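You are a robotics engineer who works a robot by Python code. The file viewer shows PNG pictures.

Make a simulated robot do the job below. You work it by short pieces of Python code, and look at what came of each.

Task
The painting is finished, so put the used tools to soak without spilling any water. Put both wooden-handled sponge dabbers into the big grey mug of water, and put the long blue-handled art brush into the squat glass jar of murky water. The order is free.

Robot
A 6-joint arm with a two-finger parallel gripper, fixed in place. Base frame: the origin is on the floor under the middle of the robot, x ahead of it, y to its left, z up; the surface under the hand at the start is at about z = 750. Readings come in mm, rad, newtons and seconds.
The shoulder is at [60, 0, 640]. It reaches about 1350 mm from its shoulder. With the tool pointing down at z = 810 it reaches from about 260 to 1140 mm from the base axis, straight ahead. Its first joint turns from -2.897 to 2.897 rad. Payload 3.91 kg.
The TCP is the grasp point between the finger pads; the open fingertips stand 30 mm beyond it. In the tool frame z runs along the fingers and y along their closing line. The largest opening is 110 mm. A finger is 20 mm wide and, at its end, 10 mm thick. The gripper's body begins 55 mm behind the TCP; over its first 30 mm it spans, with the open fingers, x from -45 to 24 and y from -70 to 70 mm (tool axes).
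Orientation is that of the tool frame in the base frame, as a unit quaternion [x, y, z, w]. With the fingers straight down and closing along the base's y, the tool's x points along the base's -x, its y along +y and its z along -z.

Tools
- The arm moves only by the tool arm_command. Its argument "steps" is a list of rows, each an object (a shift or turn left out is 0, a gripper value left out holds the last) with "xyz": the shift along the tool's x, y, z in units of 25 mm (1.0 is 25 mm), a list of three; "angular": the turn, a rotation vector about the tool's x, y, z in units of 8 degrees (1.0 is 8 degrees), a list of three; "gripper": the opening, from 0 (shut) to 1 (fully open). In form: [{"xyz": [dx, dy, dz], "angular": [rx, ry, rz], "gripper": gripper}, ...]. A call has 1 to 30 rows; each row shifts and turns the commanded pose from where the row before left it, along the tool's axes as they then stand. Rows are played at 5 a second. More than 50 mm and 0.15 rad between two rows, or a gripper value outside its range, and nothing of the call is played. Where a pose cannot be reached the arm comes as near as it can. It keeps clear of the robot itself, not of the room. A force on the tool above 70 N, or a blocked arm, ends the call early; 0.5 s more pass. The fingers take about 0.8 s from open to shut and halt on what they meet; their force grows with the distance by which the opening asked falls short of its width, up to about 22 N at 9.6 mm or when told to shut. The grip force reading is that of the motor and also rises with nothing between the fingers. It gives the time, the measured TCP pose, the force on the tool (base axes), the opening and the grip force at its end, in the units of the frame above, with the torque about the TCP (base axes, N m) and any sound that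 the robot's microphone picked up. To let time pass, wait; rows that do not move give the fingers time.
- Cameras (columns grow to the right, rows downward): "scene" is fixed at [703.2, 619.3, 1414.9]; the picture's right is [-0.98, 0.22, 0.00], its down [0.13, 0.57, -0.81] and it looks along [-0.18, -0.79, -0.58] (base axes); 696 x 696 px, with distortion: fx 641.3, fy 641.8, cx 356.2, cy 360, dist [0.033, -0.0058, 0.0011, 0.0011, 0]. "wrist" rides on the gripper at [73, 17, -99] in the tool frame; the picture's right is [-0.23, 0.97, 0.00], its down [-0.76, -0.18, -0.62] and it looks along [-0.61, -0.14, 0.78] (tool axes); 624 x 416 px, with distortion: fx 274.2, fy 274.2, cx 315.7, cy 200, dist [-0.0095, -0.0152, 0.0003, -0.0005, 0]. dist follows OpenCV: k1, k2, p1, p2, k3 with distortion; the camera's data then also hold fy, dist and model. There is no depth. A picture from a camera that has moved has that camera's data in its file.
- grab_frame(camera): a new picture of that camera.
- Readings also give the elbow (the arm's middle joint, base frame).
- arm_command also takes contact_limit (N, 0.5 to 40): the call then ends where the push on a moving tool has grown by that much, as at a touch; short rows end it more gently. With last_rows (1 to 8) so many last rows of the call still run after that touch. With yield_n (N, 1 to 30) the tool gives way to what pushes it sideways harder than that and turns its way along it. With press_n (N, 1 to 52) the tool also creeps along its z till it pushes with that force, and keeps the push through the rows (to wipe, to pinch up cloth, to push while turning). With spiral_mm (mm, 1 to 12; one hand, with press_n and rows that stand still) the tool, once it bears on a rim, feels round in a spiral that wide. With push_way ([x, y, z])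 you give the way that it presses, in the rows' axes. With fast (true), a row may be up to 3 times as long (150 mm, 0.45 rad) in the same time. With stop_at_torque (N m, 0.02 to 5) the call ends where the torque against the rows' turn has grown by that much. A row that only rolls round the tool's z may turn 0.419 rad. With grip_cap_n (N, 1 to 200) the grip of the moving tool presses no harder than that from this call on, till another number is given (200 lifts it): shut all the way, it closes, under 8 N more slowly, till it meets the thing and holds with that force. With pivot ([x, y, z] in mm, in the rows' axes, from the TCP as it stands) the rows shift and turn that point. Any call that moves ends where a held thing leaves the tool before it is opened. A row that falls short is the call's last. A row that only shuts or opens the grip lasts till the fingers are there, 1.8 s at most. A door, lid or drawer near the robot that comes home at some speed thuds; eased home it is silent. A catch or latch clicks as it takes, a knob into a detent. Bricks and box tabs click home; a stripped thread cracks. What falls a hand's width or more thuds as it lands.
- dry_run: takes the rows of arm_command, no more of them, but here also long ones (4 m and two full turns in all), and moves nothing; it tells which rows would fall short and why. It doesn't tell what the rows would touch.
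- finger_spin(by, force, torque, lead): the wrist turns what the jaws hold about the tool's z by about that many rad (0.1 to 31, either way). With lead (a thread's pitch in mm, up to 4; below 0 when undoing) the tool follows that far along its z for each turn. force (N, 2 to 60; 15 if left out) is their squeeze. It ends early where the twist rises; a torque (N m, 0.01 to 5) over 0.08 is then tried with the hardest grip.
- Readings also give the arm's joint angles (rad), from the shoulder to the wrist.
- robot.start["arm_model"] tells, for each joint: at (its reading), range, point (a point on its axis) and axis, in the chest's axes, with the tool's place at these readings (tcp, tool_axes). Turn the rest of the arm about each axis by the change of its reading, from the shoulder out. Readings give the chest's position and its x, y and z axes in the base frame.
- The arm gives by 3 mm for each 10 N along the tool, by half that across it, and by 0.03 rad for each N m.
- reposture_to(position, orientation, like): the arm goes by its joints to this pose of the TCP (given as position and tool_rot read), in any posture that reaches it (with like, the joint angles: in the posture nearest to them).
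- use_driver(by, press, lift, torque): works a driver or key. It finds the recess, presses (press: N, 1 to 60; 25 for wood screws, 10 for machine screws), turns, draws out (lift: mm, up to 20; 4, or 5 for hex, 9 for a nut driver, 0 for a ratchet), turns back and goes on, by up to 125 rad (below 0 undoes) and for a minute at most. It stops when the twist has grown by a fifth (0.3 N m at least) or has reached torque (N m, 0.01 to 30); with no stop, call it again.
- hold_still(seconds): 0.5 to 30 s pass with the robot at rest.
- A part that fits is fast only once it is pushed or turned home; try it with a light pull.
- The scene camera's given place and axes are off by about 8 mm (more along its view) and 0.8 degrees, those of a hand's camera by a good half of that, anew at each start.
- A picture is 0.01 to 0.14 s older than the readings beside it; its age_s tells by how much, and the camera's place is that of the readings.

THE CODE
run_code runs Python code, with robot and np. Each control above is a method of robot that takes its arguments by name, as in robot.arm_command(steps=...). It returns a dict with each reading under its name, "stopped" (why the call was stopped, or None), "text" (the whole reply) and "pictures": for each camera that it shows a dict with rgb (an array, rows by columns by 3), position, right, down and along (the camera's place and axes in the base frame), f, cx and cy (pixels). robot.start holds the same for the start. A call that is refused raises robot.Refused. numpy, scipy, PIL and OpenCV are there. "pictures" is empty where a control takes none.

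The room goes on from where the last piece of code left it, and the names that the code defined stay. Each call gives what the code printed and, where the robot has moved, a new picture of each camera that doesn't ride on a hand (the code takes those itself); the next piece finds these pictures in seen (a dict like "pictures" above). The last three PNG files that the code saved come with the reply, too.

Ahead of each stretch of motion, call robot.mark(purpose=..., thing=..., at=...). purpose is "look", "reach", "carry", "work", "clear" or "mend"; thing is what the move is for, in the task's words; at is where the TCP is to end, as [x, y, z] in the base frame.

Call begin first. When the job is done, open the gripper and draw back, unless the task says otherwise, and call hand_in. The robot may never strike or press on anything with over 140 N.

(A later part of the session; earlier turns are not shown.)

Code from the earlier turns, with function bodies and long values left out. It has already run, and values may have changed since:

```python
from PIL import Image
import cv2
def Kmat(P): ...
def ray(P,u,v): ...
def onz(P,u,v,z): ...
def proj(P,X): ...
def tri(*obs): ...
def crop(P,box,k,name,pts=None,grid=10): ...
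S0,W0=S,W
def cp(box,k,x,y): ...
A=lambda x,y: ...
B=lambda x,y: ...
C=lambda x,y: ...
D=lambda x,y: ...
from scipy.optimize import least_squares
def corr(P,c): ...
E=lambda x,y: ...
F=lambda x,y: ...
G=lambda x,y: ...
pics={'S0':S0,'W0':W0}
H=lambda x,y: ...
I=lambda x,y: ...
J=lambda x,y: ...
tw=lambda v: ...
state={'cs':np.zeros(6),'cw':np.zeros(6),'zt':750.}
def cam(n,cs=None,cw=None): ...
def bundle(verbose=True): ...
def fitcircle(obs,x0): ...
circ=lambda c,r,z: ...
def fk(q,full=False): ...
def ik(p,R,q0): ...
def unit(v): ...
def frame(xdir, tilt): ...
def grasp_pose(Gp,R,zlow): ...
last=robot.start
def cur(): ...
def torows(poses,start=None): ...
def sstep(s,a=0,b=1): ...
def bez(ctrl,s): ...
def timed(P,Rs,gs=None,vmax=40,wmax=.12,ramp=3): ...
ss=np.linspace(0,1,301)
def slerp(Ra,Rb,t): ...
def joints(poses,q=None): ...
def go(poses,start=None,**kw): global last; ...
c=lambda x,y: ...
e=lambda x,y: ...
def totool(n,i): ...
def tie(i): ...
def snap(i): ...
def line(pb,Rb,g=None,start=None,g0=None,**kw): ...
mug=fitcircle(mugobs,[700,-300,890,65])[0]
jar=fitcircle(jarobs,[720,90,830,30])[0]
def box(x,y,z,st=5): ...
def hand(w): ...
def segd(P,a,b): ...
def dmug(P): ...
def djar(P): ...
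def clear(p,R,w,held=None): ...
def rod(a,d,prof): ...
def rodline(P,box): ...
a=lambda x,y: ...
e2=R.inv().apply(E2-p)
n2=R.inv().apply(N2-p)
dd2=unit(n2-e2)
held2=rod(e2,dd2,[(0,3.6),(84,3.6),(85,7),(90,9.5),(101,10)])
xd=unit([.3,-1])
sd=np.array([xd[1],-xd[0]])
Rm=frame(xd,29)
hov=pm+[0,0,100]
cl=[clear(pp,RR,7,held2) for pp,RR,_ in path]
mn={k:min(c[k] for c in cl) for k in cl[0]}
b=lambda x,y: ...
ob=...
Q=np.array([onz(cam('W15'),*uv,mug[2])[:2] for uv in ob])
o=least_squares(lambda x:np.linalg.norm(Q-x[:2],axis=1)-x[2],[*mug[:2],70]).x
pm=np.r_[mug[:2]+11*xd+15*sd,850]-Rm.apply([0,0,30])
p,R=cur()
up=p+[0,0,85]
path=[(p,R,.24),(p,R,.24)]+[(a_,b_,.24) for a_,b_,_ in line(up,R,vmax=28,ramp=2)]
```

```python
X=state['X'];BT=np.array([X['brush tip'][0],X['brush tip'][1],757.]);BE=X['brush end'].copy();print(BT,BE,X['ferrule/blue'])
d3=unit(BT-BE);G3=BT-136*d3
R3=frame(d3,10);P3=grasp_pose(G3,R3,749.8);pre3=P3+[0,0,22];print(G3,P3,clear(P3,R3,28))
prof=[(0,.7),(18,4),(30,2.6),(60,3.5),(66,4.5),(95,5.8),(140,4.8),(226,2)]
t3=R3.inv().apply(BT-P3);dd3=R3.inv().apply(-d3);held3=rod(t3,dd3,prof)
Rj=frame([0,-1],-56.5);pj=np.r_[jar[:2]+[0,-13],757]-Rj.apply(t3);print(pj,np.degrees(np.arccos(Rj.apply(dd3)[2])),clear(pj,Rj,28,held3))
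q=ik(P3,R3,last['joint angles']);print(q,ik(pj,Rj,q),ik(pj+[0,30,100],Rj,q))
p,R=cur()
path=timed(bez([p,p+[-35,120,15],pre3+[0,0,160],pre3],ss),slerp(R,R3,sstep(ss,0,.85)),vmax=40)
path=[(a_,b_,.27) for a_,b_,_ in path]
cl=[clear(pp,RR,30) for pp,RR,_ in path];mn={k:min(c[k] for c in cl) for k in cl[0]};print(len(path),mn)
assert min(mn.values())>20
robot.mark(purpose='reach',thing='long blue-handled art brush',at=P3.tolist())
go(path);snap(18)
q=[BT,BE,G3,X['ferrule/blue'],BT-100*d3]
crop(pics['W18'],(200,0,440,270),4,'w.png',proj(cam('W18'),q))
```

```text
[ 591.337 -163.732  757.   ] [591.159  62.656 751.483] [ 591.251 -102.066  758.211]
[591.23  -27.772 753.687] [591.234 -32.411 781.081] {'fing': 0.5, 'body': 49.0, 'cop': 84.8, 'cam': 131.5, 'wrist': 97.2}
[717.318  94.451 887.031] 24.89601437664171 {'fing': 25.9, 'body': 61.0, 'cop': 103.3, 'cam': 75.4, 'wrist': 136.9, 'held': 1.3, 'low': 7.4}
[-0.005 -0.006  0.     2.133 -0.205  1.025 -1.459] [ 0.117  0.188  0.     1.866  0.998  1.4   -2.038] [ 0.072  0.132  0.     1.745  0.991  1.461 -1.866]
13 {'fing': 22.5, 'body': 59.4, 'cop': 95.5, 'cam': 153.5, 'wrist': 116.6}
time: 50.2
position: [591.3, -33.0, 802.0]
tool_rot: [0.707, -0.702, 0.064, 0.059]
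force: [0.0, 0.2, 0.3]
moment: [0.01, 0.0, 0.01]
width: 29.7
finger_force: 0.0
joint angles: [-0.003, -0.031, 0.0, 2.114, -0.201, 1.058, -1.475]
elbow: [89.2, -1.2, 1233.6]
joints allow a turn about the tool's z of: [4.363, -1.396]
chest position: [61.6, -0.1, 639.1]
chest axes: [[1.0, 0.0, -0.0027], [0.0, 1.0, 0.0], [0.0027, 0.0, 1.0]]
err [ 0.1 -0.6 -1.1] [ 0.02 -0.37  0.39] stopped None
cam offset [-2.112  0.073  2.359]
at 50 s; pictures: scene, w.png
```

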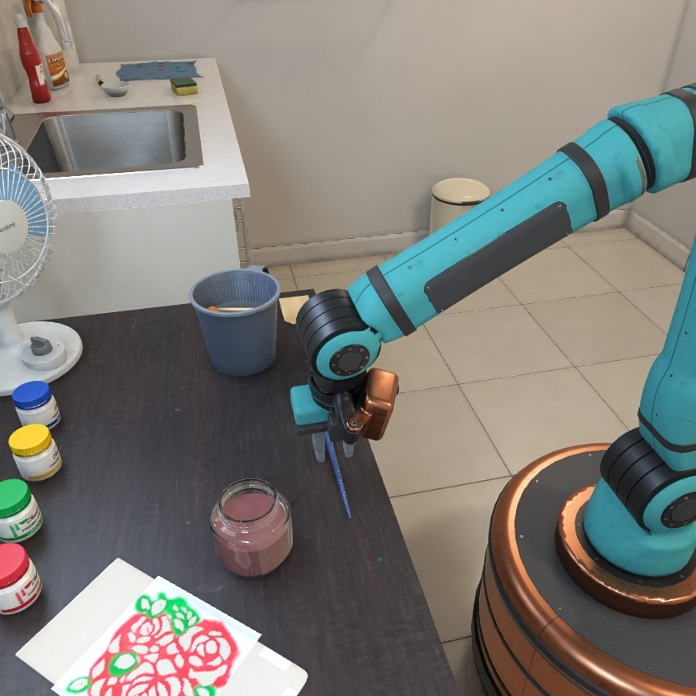

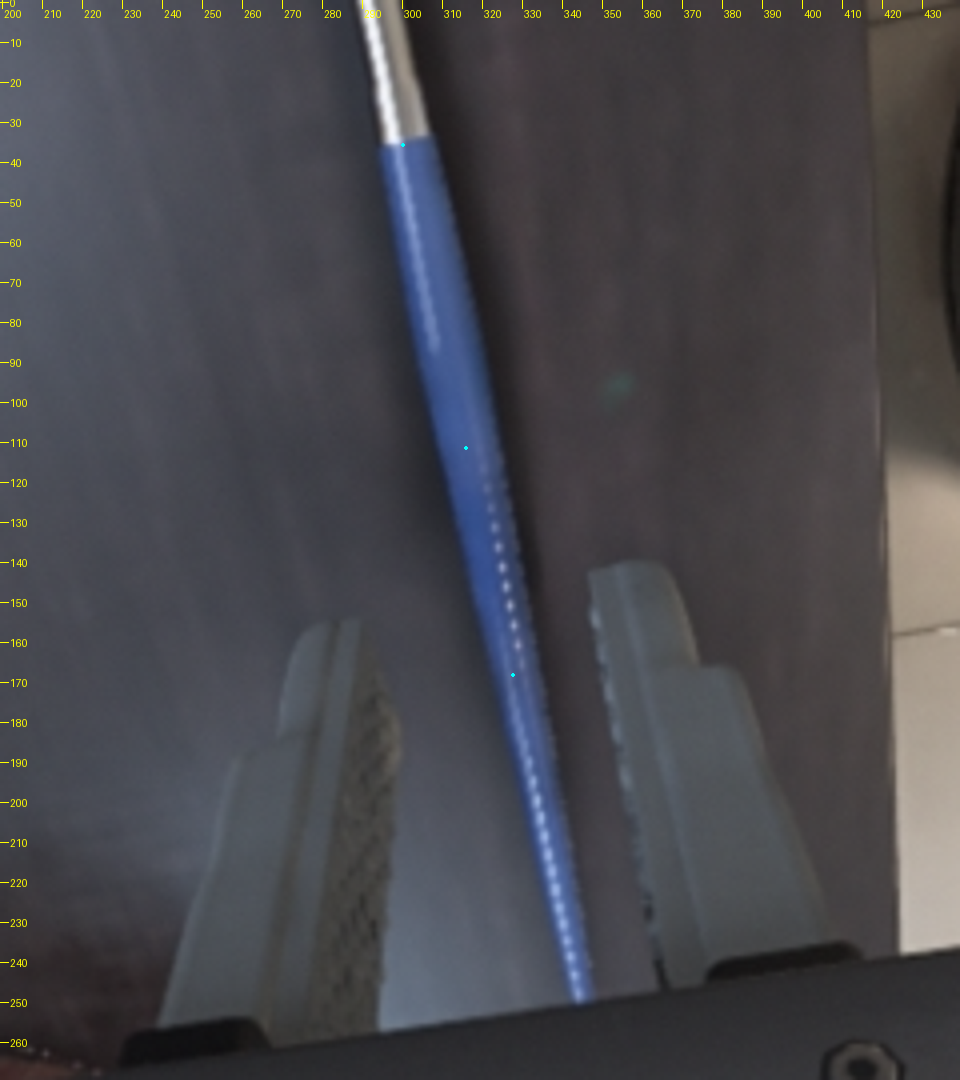

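```python
im=pics['W18']['rgb'].astype(float);bl=im[...,2]-im[...,0];c=cam('W18')
from scipy.ndimage import map_coordinates
prof2=[]
for s in range(66,200,10):
    C0=BT-s*d3+[0,0,.7];o=np.linspace(-10,10,201);uv=proj(c,C0+np.outer(o,[1,0,0]));v=map_coordinates(bl,[uv[:,1],uv[:,0]],order=1)
    m=o[v>(v.max()*.4+v.min()*.6)];print(s,round(C0[0]+(m[0]+m[-1])/2,1),round(m[-1]-m[0],1));prof2.append((s,(m[-1]-m[0])/2))
G3=BT-128*d3+[-.6,0,0]
R3=frame(d3,3);P3=grasp_pose(G3,R3,749.8)
t3=R3.inv().apply(BT+[-.6,0,0]-P3);dd3=R3.inv().apply(-d3);held3=rod(t3,dd3,prof)
Rj=frame([0,-1],-62.5);pj=np.r_[jar[:2]+[0,-15],757]-Rj.apply(t3);print(pj,np.degrees(np.arccos(Rj.apply(dd3)[2])),clear(pj,Rj,28,held3))
q=ik(P3,R3,last['joint angles']);print(q,ik(pj,Rj,q),fk(ik(pj,Rj,q),True)[2])
```

```text
66 591.2 7.6
76 591.1 8.5
86 591.1 9.2
96 591.0 8.9
106 591.2 8.2
116 591.2 7.6
126 591.2 7.3
136 590.9 7.4
146 591.0 7.0
156 591.0 6.7
166 590.9 6.6
176 590.8 6.1
186 590.8 5.8
196 590.7 5.1
[717.318  90.559 875.437] 25.896014376641688 {'fing': 16.5, 'body': 44.6, 'cop': 87.0, 'cam': 64.9, 'wrist': 118.2, 'held': 1.1, 'low': 7.4}
[ 0.064 -0.007  0.     2.13  -0.061  1.016 -1.603] [ 0.139  0.212  0.     1.894  1.089  1.441 -2.108] [[  59.442    0.67   489.603]
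 [  59.507    0.685  639.604]
 [ 227.787  -22.766 1209.406]
 [ 400.271  -46.969 1159.899]
 [ 717.282  -91.261  970.131]
 [ 717.305  -29.182  937.785]]
at 50 s; pictures: none, as the robot has not moved
```

```python
G3=BT-127*d3+[-.4,0,0]
R3=frame(d3,2);P3=grasp_pose(G3,R3,750)
robot.mark(purpose='reach',thing='long blue-handled art brush',at=P3.tolist())
p,R=cur();h=p[2]-P3[2]
zs=[h-3,h-7,h-11,h-15,4,2,1,0,-.8,-1.6,-2.4];fr=[.22,.5,.78,1]+[1]*7
go([(np.r_[p[:2]+(P3-p)[:2]*f,P3[2]+z],slerp(R,R3,f),None) for z,f in zip(zs,fr)],contact_limit=2)
snap(19)
```

```text
time: 53.3
position: [591.5, -47.5, 780.6]
tool_rot: [-0.706, 0.708, -0.011, -0.012]
force: [-0.1, -0.1, -0.3]
moment: [-0.03, -0.01, 0.04]
width: 29.7
finger_force: 0.0
joint angles: [0.075, -0.012, 0.0, 2.131, -0.038, 1.018, -1.623]
elbow: [99.9, -2.9, 1233.7]
joints allow a turn about the tool's z of: [4.538, -1.396]
chest position: [61.6, -0.2, 639.1]
chest axes: [[1.0, 0.0, -0.0028], [0.0, 1.0, 0.0002], [0.0028, -0.0002, 1.0]]
stopped in row 11: the force on the tool changed by as much as was asked; the commanded pose now lies on the row's line, as far along as the tool got
err [ 0.7 -1.8  2.7] [ 0.14  0.08 -0.21] stopped stopped in row 11: the force on the tool changed by as much as was asked; the commanded pose now lies on the row's line, as far along as the tool got
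cam offset [-0.44  -0.807  1.055]
at 53 s; pictures: scene, w.png
```

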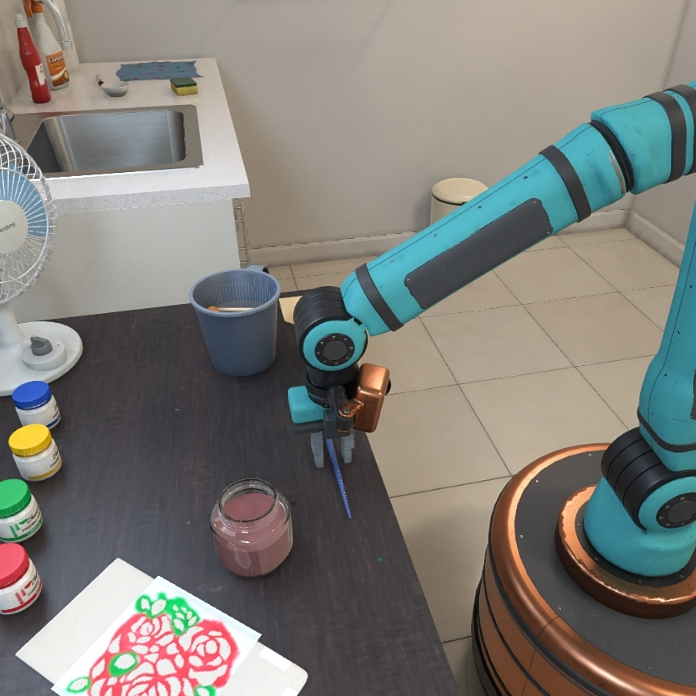

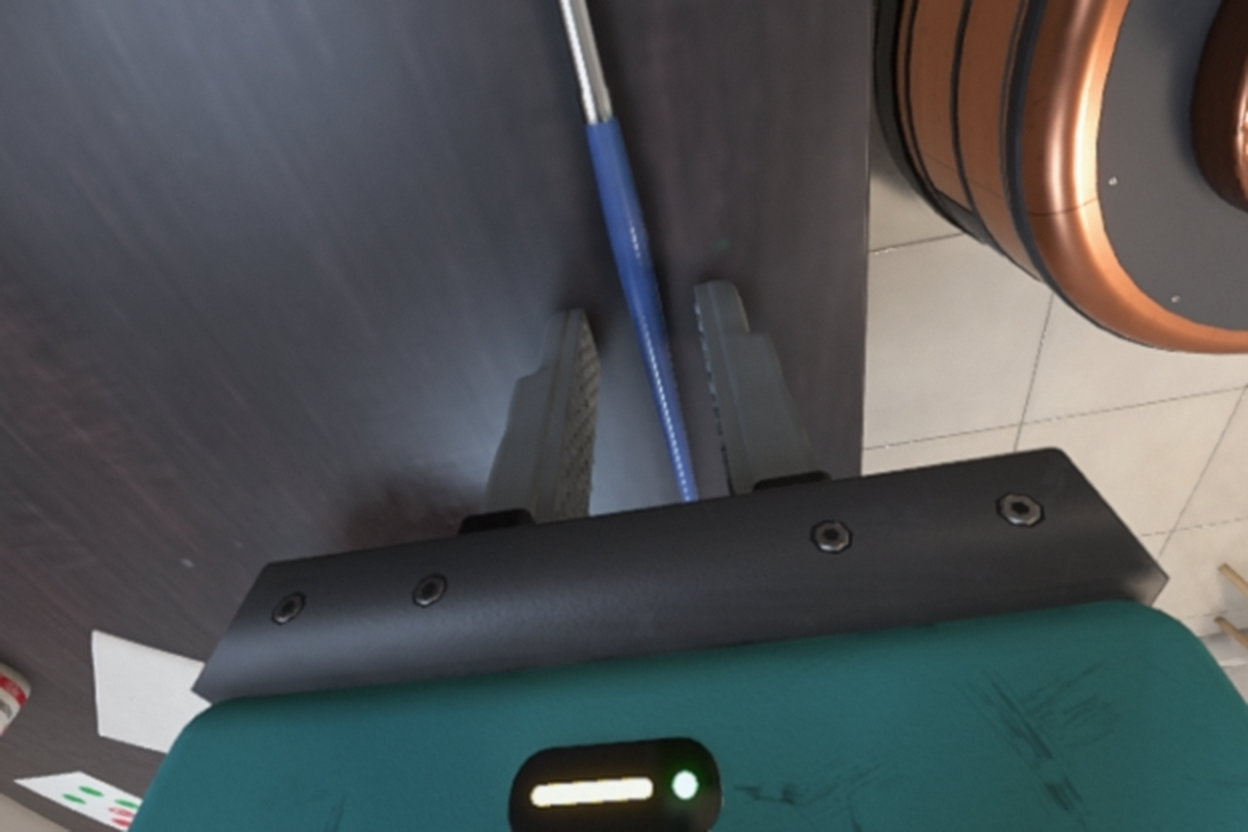

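```python
p,R=cur()
go([(p,R,0)],grip_cap_n=12);snap(20)
p,R=cur();pg,Rg=p,R
t3=R.inv().apply(BT-p);en3=R.inv().apply(BE-p);t3[1]=en3[1]=0;dd3=unit(en3-t3);print(t3,en3)
prof=[(0,.7),(18,4),(30,2.6),(60,3.5),(66,4.2),(92,5.3),(140,4.2),(226,2)];held3=rod(t3,dd3,prof)
Rj=frame([0,-1],-63);pj=np.r_[jar[:2]+[0,-15],757]-Rj.apply(t3)
if 5<last['width']<11:
    robot.mark(purpose='carry',thing='long blue-handled art brush',at=pj.tolist())
    go([(p+[0,0,z],R,None) for z in(3,9,17,25)]);snap(21)
    Image.fromarray(np.hstack([pics[n]['rgb'][0:260,240:400] for n in('W19','W20','W21')])).resize((1440,780),Image.BICUBIC).save('w.png')
```

```text
time: 54.4
position: [592.0, -47.4, 780.6]
tool_rot: [-0.707, 0.707, -0.01, -0.012]
force: [1.4, 0.4, 1.0]
mean force: [-0.06, -0.35, 0.21]
moment: [0.02, -0.05, 0.0]
width: 7.8
finger_force: 6.7
joint angles: [0.075, -0.01, 0.0, 2.129, -0.038, 1.021, -1.623]
elbow: [99.0, -2.2, 1230.6]
joints allow a turn about the tool's z of: [4.538, -1.396]
chest position: [61.6, -0.2, 639.1]
chest axes: [[1.0, 0.0, -0.0028], [0.0, 1.0, 0.0001], [0.0028, -0.0001, 1.0]]
err [0.5 0.1 0. ] [0.08 0.08 0.16] stopped None
cam offset [-1.483  0.584  0.229]
[115.541   0.     27.209] [-110.909    0.      25.681]
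time: 55.6
position: [591.2, -46.7, 804.5]
tool_rot: [-0.707, 0.707, -0.01, -0.012]
force: [-0.4, -0.7, -0.4]
moment: [0.0, 0.04, 0.01]
width: 7.3
finger_force: 17.4
joint angles: [0.075, -0.03, 0.0, 2.101, -0.037, 1.07, -1.625]
elbow: [86.6, -2.4, 1231.6]
joints allow a turn about the tool's z of: [4.538, -1.396]
chest position: [61.5, -0.2, 639.1]
chest axes: [[1.0, 0.0, -0.0026], [0.0, 1.0, 0.0001], [0.0026, -0.0001, 1.0]]
err [-0.8  0.7 -1.1] [0. 0. 0.] stopped None
cam offset [-1.583  0.184  1.829]
at 56 s; pictures: scene, w.png
```

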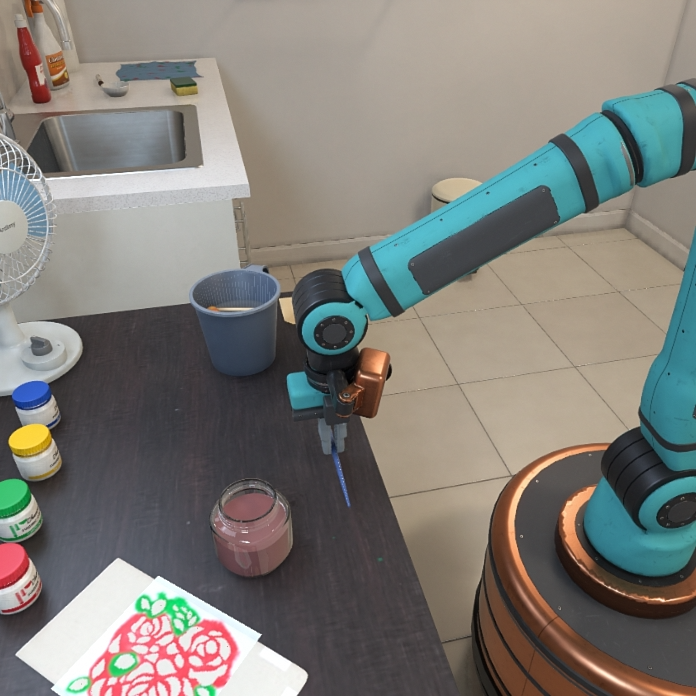

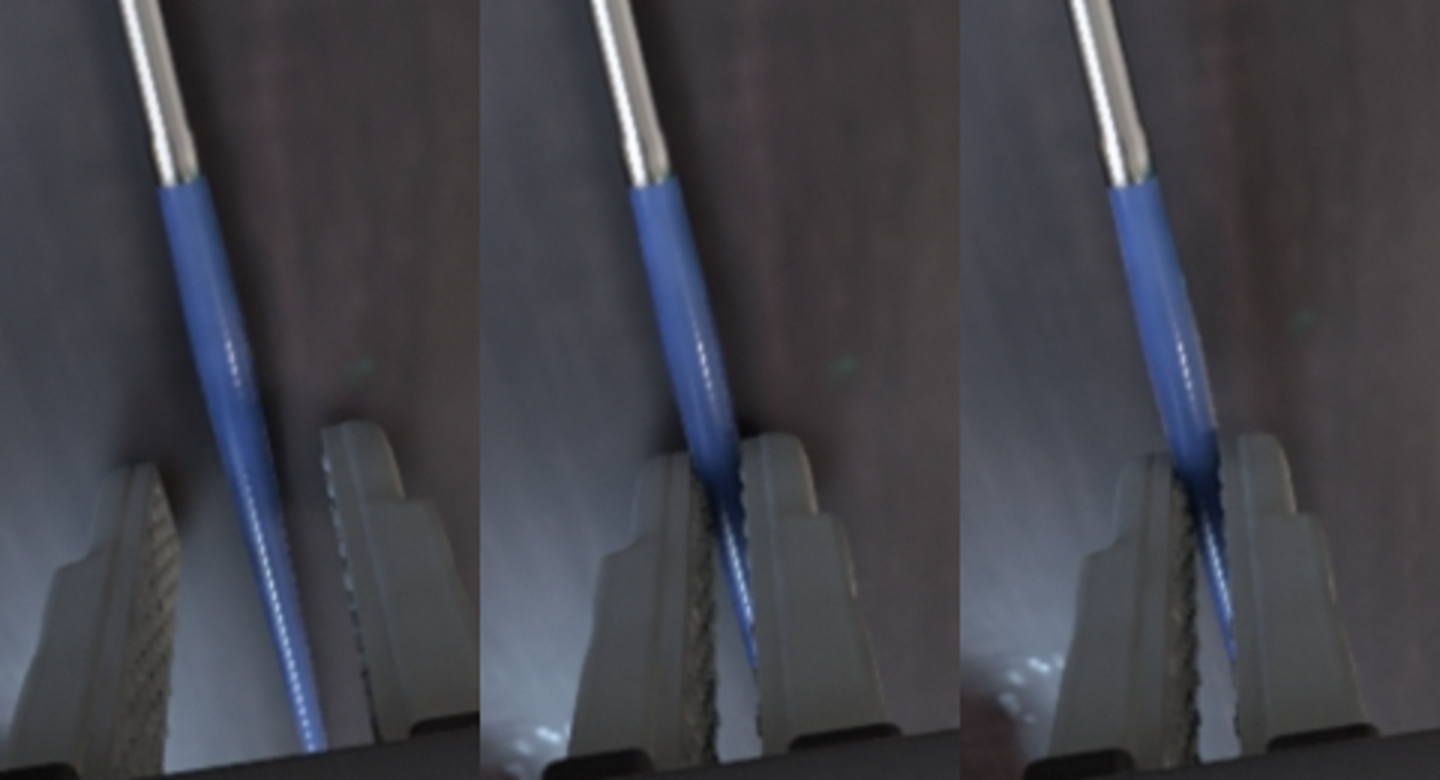

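```python
print(pj,np.degrees(np.arccos(Rj.apply(dd3)[2])),clear(pj,Rj,28,held3))
hov=np.r_[jar[:2]+[0,8],jar[2]+18]-Rj.apply(t3)
p,R=cur()
path=timed(bez([p,p+[5,10,130],hov+[-55,-50,35],hov],ss),slerp(R,Rj,sstep(ss,0,.95)),vmax=32,wmax=.11)
cl=[clear(pp,RR,8,held3) for pp,RR,_ in path];mn={k:min(c[k] for c in cl) for k in cl[0]};print(len(path),mn)
dr=robot.dry_run(steps=torows(path))['text'];print(dr)
assert min(mn.values())>18 and 'every row' in dr
robot.mark(purpose='carry',thing='long blue-handled art brush',at=pj.tolist())
go(path);snap(22);p,R=cur()
q=np.r_[p+R.apply([t3,t3+61.7*dd3,en3,[10,0,30],[-10,0,30]]),circ(jar,jar[3],jar[2])]
crop(pics['S22'],(160,330,340,590),5,'a.png',proj(cam('S22'),q))
crop(pics['W22'],(0,0,624,416),2,'w.png',proj(cam('W22'),q),grid=50)
```

```text
[717.318  90.381 872.301] 26.6133884898155 {'fing': 13.7, 'body': 41.2, 'cop': 83.6, 'cam': 62.9, 'wrist': 114.9, 'held': 0.3, 'low': 7.4}
15 {'fing': 33.9, 'body': 79.7, 'cop': 111.8, 'cam': 98.8, 'wrist': 142.5, 'held': 26.3, 'low': 33.0}
every row is in reach
time: 59.2
position: [717.8, 114.8, 969.6]
tool_rot: [0.604, -0.604, -0.367, -0.369]
force: [0.8, -0.4, -0.7]
moment: [0.04, 0.04, 0.0]
width: 7.3
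finger_force: 17.3
joint angles: [0.103, 0.141, 0.0, 1.796, 1.091, 1.487, -1.95]
elbow: [187.4, -13.9, 1219.4]
joints allow a turn about the tool's z of: [4.887, -1.047]
chest position: [62.1, -0.2, 639.1]
chest axes: [[1.0, 0.0, -0.0037], [0.0, 1.0, 0.0002], [0.0037, -0.0002, 1.0]]
err [0.5 1.4 0.9] [-0.29 -0.14 -0.08] stopped None
cam offset [-1.768 -0.572  1.416]
at 59 s; pictures: scene, a.png, w.png
```

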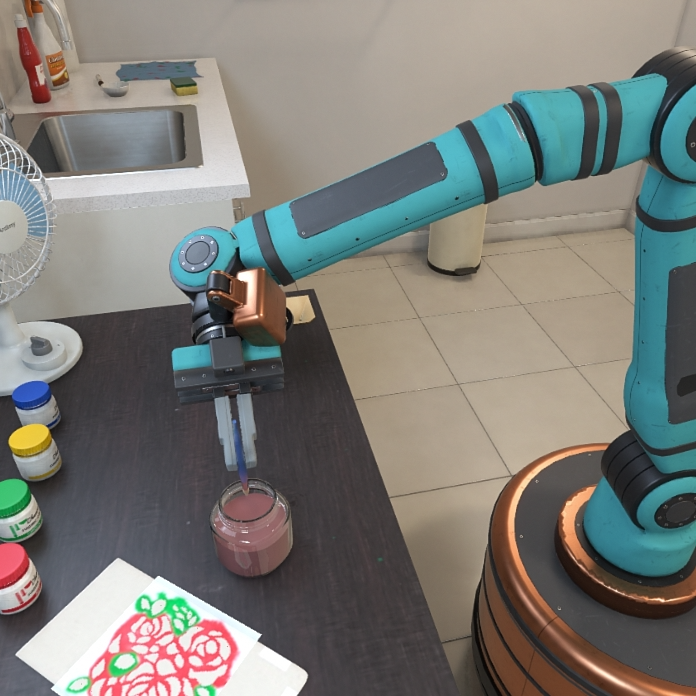

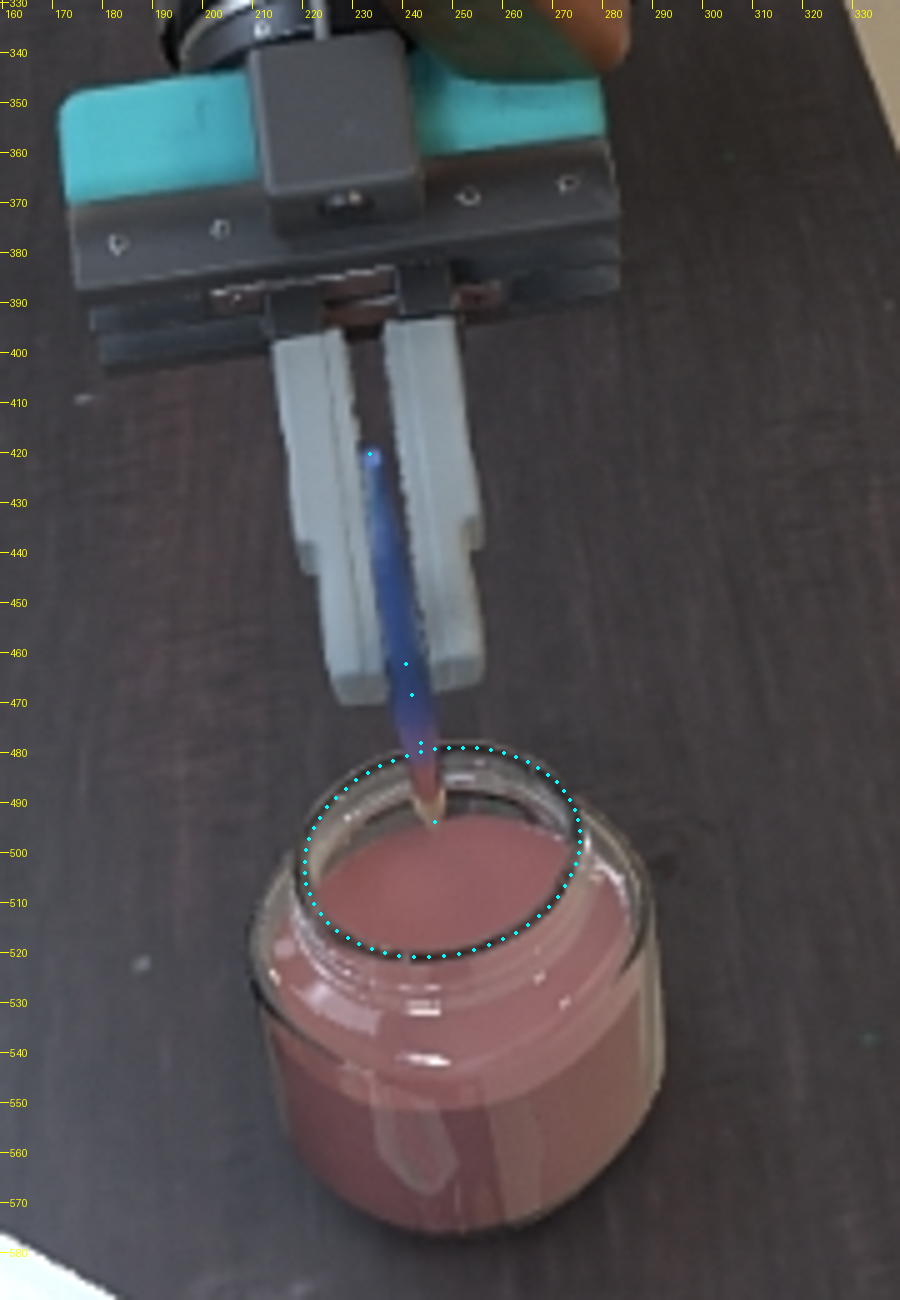

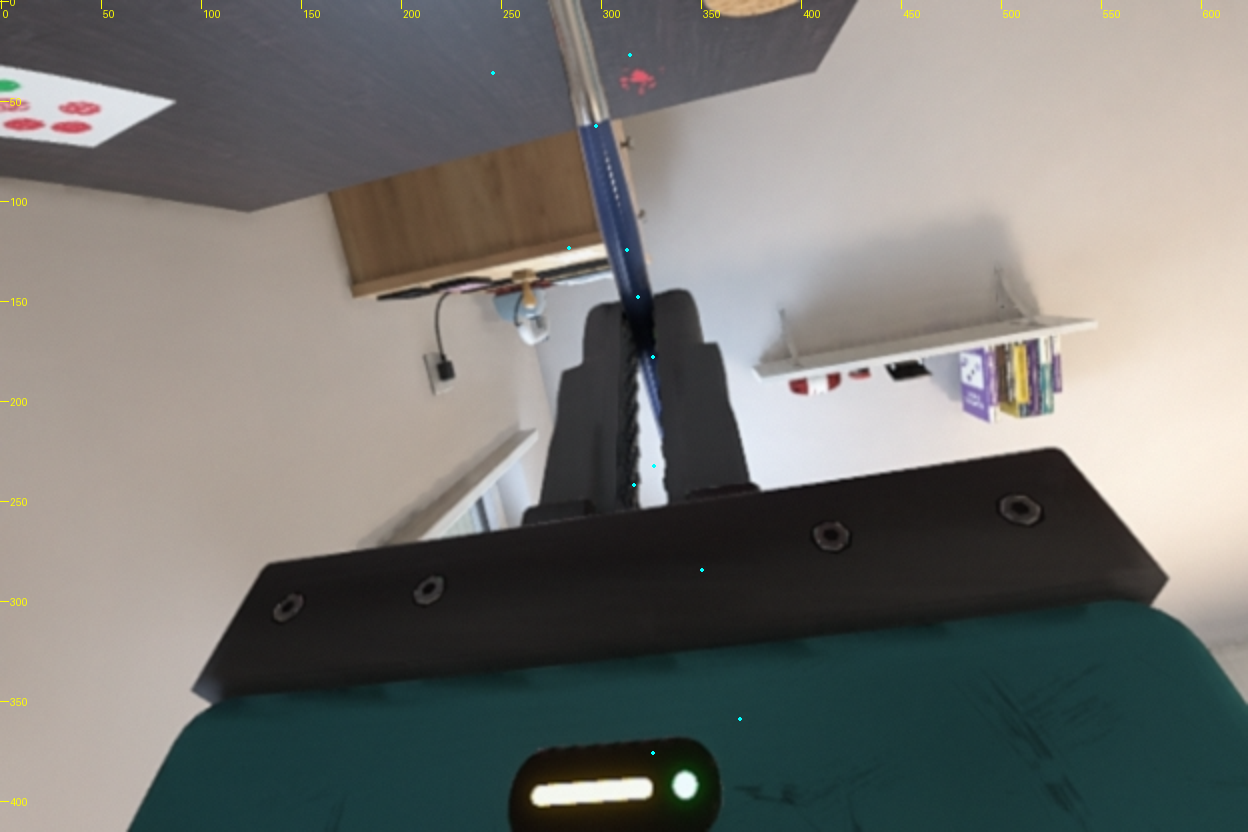

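```python
near=pj+[0,-6,5]
path=line(near,Rj,vmax=16,ramp=2)
print([clear(pp,RR,8,held3)['held'] for pp,RR,_ in path])
robot.mark(purpose='carry',thing='long blue-handled art brush',at=pj.tolist())
go(path);snap(23);p,R=cur();print(clear(p,R,28,held3))
q=np.r_[p+R.apply([t3+61.7*dd3,en3,[10,0,30],[-10,0,30]]),circ(jar,jar[3],jar[2])]
crop(pics['S23'],(160,390,340,590),5,'a.png',proj(cam('S23'),q))
crop(pics['W23'],(130,0,490,220),4,'w.png',proj(cam('W23'),q),grid=20)
```

```text
[25.9, 21.8, 19.6, 17.5, 14.7, 11.4, 9.1, 8.1]
time: 61.3
position: [717.2, 84.1, 878.0]
tool_rot: [-0.603, 0.604, 0.368, 0.37]
force: [0.7, 0.4, -0.4]
moment: [0.01, 0.0, -0.01]
width: 7.3
finger_force: 17.7
joint angles: [0.15, 0.202, 0.0, 1.897, 1.091, 1.45, -2.114]
elbow: [225.3, -28.6, 1208.9]
joints allow a turn about the tool's z of: [5.061, -0.873]
chest position: [62.2, -0.3, 639.0]
chest axes: [[1.0, 0.0, -0.0038], [0.0, 1.0, 0.0003], [0.0038, -0.0003, 1.0]]
err [-0.1 -0.3  0.7] [-0.11 -0.1  -0.15] stopped None
cam offset [-0.708 -0.855  0.786]
{'fing': 18.3, 'body': 48.9, 'cop': 90.9, 'cam': 71.3, 'wrist': 112.8, 'held': 8.7, 'low': 13.1}
at 61 s; pictures: scene, a.png, w.png
```

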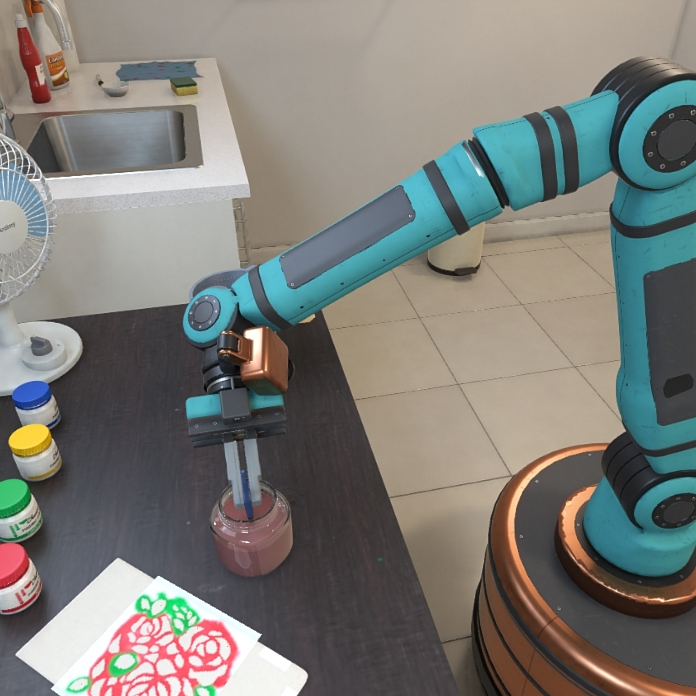

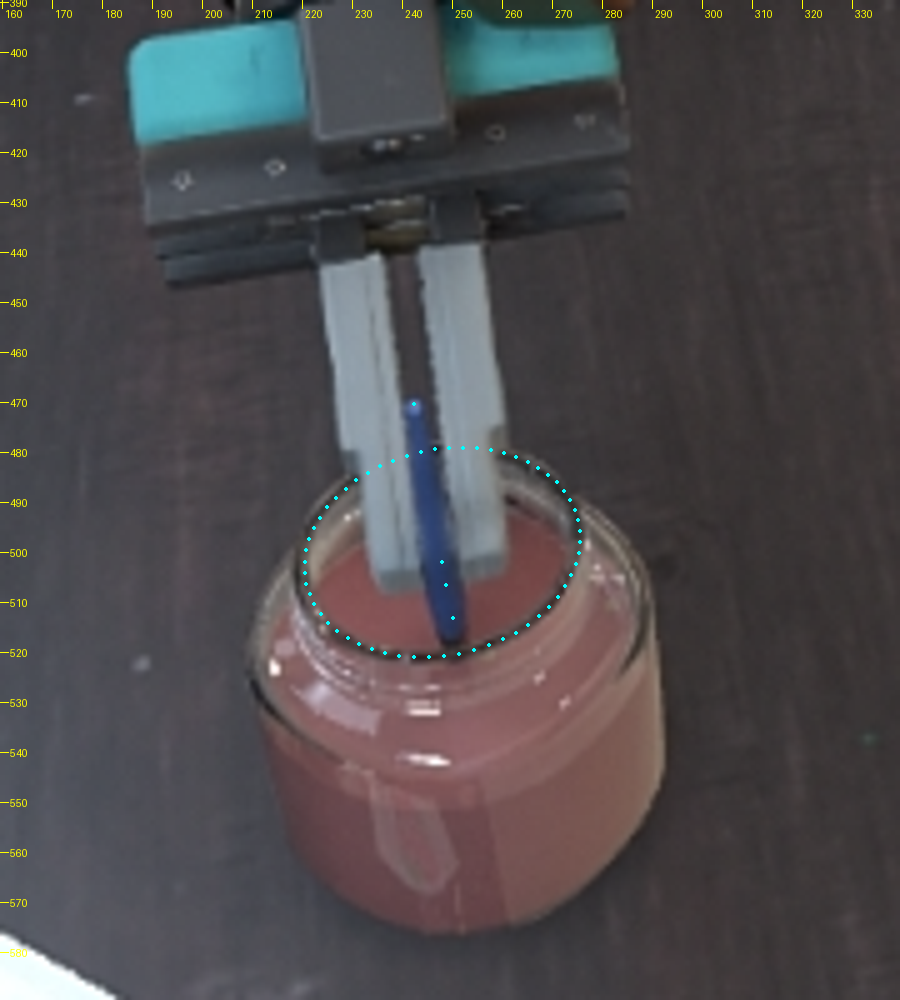

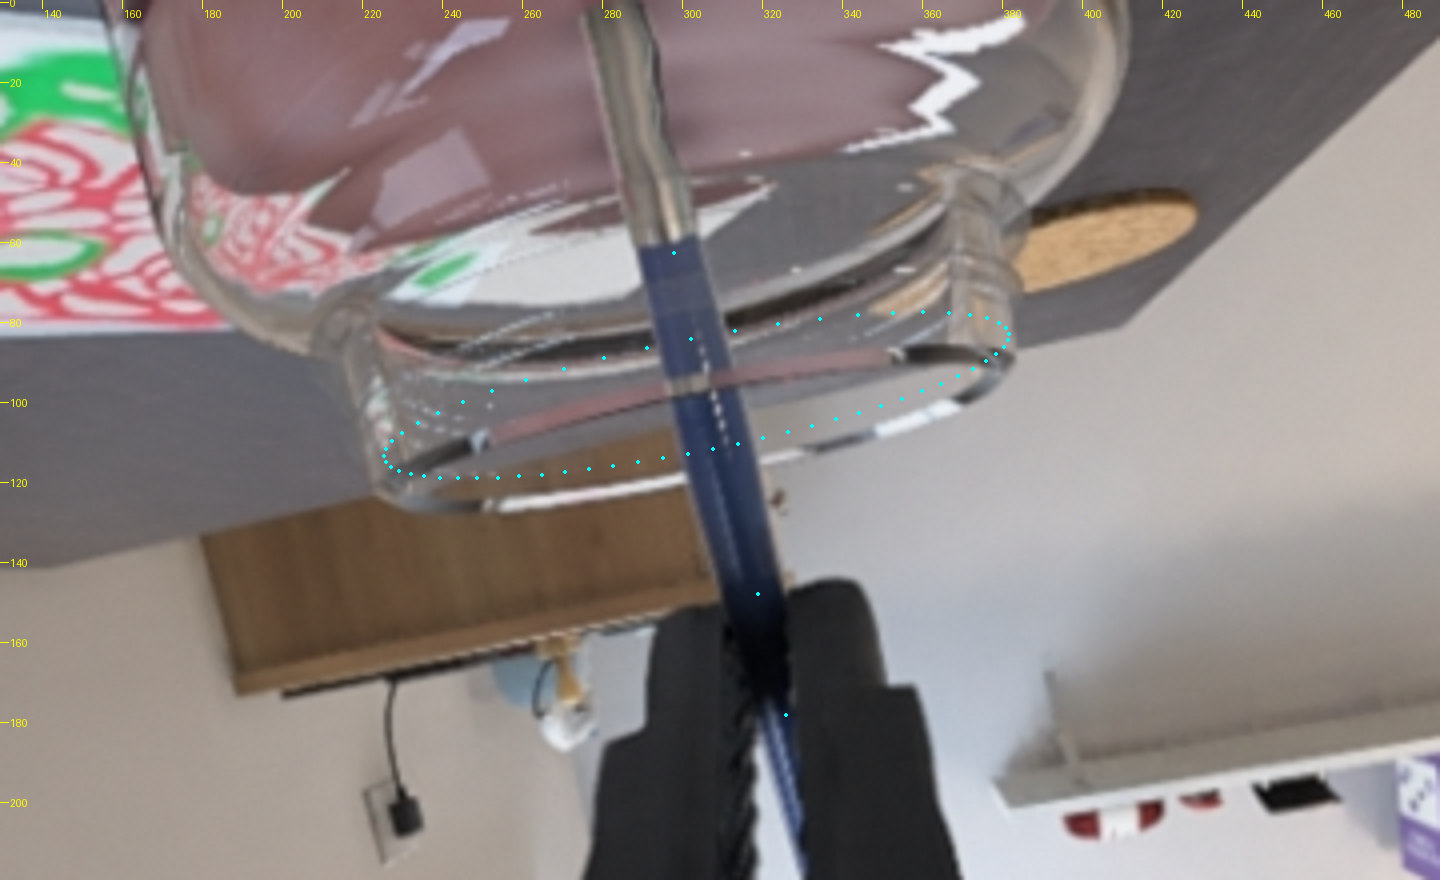

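```python
p,R=cur();tg=p+[0,5.5,-7]
robot.mark(purpose='carry',thing='long blue-handled art brush',at=tg.tolist())
go(line(tg,R,vmax=2.3,ramp=0),contact_limit=2);snap(24);p,R=cur()
crop(pics['S24'],(190,440,320,590),6,'a.png',proj(cam('S24'),p+R.apply([en3])))
crop(pics['W24'],(130,0,490,220),3,'w.png',proj(cam('W24'),p+R.apply([t3+61.7*dd3])),grid=20)
```

```text
time: 62.6
position: [715.7, 88.6, 871.4]
tool_rot: [-0.603, 0.604, 0.368, 0.37]
force: [-0.4, 0.1, 0.0]
moment: [-0.01, -0.03, -0.02]
width: 7.3
finger_force: 17.7
joint angles: [0.141, 0.204, 0.0, 1.909, 1.096, 1.438, -2.121]
elbow: [221.3, -20.6, 1211.6]
joints allow a turn about the tool's z of: [5.061, -0.873]
chest position: [62.3, -0.3, 639.0]
chest axes: [[1.0, 0.0, -0.0038], [0.0, 1.0, 0.0003], [0.0038, -0.0003, 1.0]]
err [-1.5 -1.   0.4] [0. 0. 0.] stopped None
cam offset [-1.008  0.445  2.486]
at 63 s; pictures: scene, a.png, w.png
```

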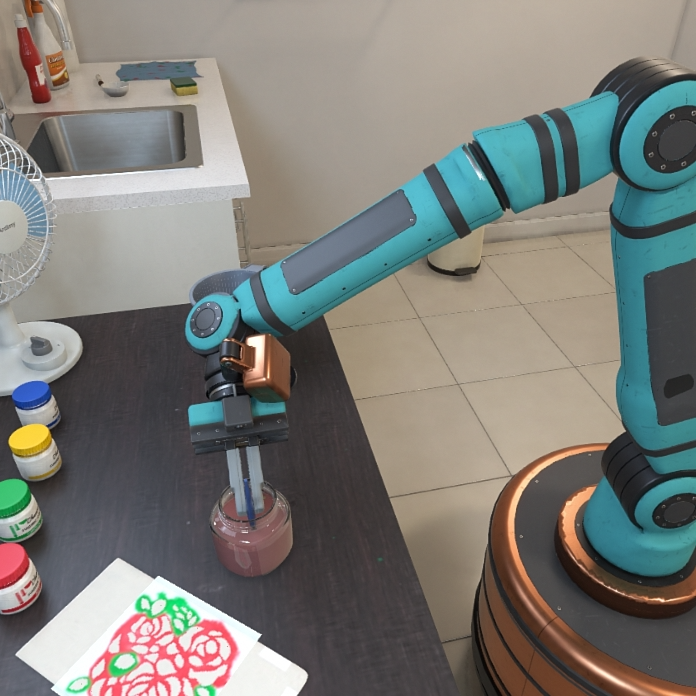

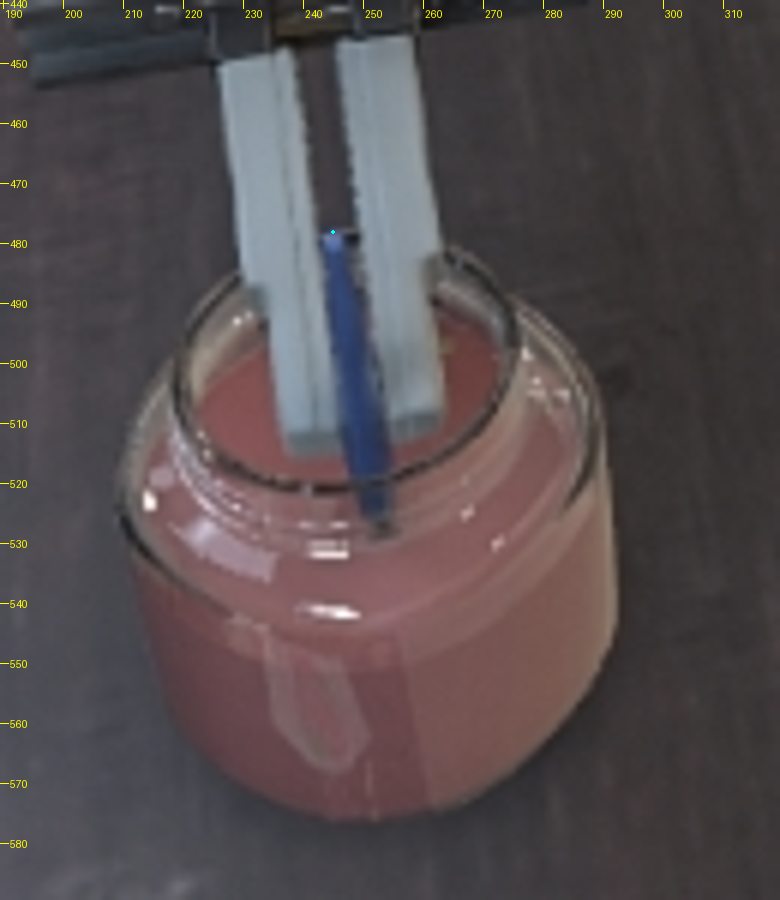

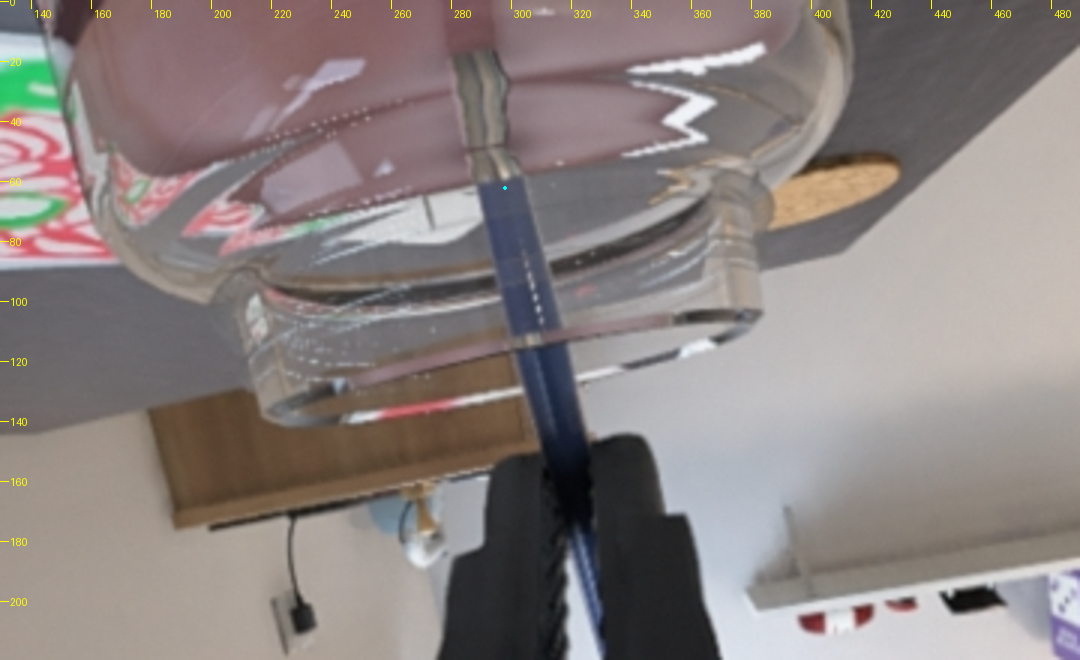

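```python
p,R=cur();out=p+[-25,-110,150]
robot.mark(purpose='clear',thing='long blue-handled art brush',at=out.tolist())
go([(p,R,.12),(p,R,.2),(p,R,.3)]);snap(25)
crop(pics['S25'],(190,440,320,590),6,'a.png')
crop(pics['W25'],(130,0,490,260),3,'w.png',grid=20)
```

```text
time: 63.5
position: [716.0, 90.0, 870.5]
tool_rot: [-0.602, 0.602, 0.371, 0.372]
force: [0.6, -0.5, -0.3]
mean force: [0.2, -0.11, 0.24]
moment: [0.02, 0.01, 0.02]
width: 33.7
finger_force: 0.1
joint angles: [0.143, 0.206, 0.0, 1.911, 1.103, 1.442, -2.124]
elbow: [225.6, -22.7, 1211.3]
joints allow a turn about the tool's z of: [5.061, -0.873]
chest position: [62.3, -0.3, 639.0]
chest axes: [[1.0, 0.0, -0.0038], [0.0, 1.0, 0.0003], [0.0038, -0.0003, 1.0]]
err [ 0.3  1.4 -0.9] [0.47 0.03 0.11] stopped None
cam offset [-1.735 -0.49   2.277]
at 64 s; pictures: scene, a.png, w.png
```

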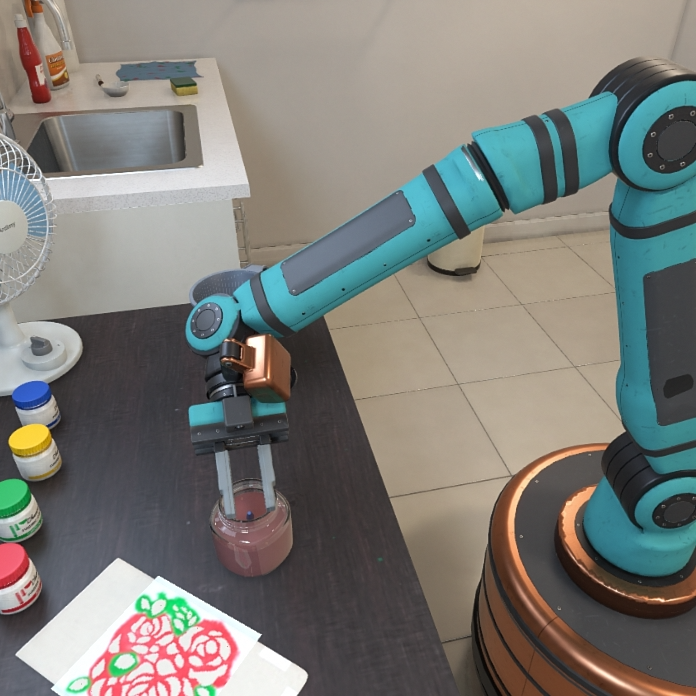

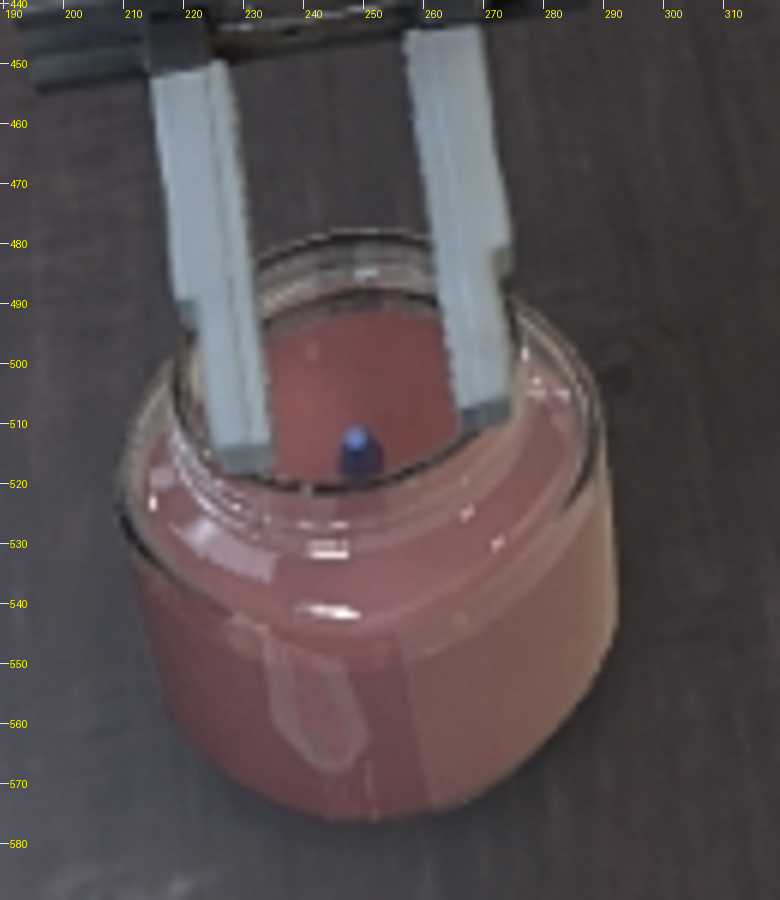

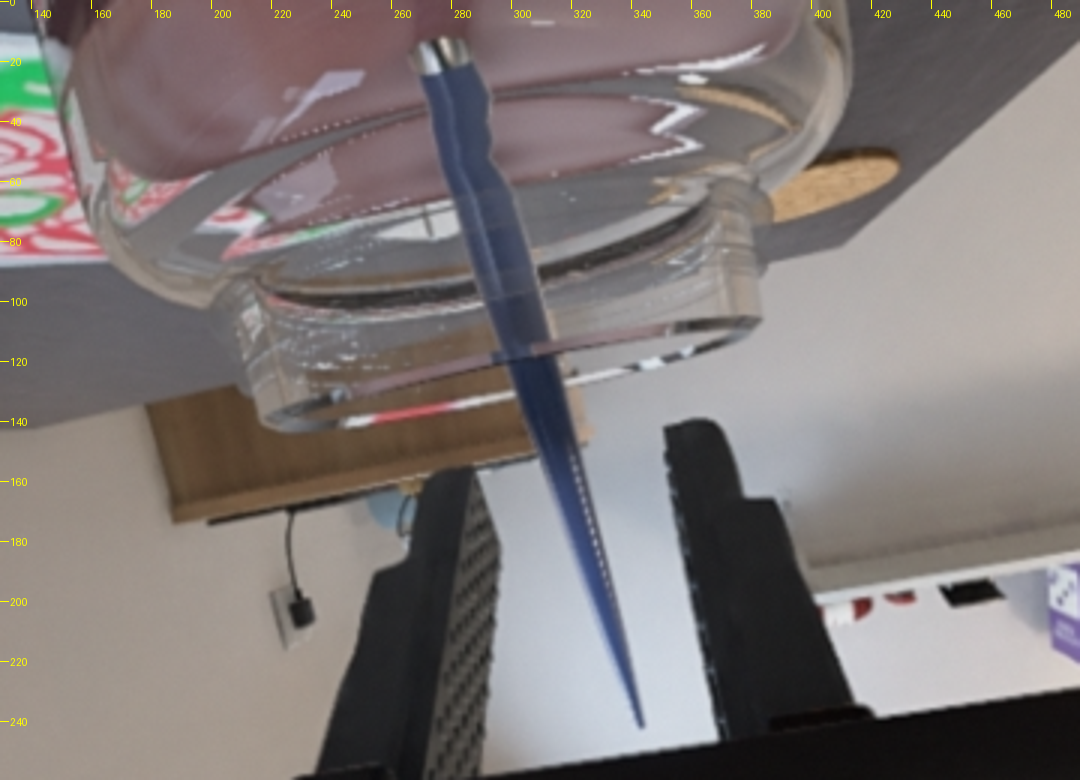

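```python
p,R=cur();out=p+[-60,-100,170];Ro=frame([0,-1],-25)
path=timed(bez([p,p+[0,-55,40],p+[-25,-90,105],out],ss),slerp(R,Ro,sstep(ss,.1,1)),.3+.7*sstep(ss,.2,.8),vmax=36,ramp=2)
cl=[clear(pp,RR,110*g) for pp,RR,g in path];mn={k:min(c[k] for c in cl) for k in cl[0]};print(len(path),mn);assert min(mn.values())>12
robot.mark(purpose='clear',thing='long blue-handled art brush',at=out.tolist())
go(path);snap(26)
last=robot.hold_still(seconds=2);print(last['text']);snap(27)
crop(pics['S27'],(160,240,360,600),4,'a.png',grid=0)
dif=np.abs(pics['S27']['rgb'].astype(int)-S0['rgb']).max(2);Image.fromarray(np.clip(dif*3,0,255).astype('uint8')).save('b.png')
d=cv2.GaussianBlur(np.abs(pics['W27']['rgb'].astype(float)-pics['W26']['rgb']).mean(2),(5,5),0);print(d.max())
```

```text
9 {'fing': 19.5, 'body': 51.7, 'cop': 93.3, 'cam': 75.6, 'wrist': 107.5}
time: 66.0
position: [656.3, -9.6, 1040.7]
tool_rot: [-0.688, 0.692, 0.154, 0.153]
force: [-1.1, -0.3, 0.2]
moment: [0.01, 0.0, -0.02]
width: 110.0
finger_force: 0.0
joint angles: [0.161, 0.009, 0.0, 1.653, 0.431, 1.553, -1.752]
elbow: [112.9, -7.1, 1232.9]
joints allow a turn about the tool's z of: [4.712, -1.222]
chest position: [61.8, -0.3, 639.1]
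chest axes: [[1.0, 0.0, -0.0031], [0.0, 1.0, 0.0003], [0.0031, -0.0003, 1.0]]
err [0.3 0.4 0.2] [ 0.08  0.15 -0.3 ] stopped None
cam offset [-1.49  -0.704  0.54 ]
time: 68.0
position: [656.3, -9.5, 1040.7]
tool_rot: [-0.689, 0.691, 0.154, 0.153]
force: [0.2, 0.3, -0.9]
mean force: [0.0, 0.03, -0.04]
moment: [-0.04, 0.01, 0.01]
width: 110.0
finger_force: 0.1
joint angles: [0.161, 0.009, 0.0, 1.653, 0.431, 1.553, -1.752]
elbow: [112.9, -7.1, 1232.9]
chest position: [61.7, -0.3, 639.1]
chest axes: [[1.0, 0.0, -0.003], [0.0, 1.0, 0.0003], [0.003, -0.0003, 1.0]]
cam offset [-1.752 -0.756  0.551]
32.9140625
at 68 s; pictures: scene, w.png, a.png, b.png
```

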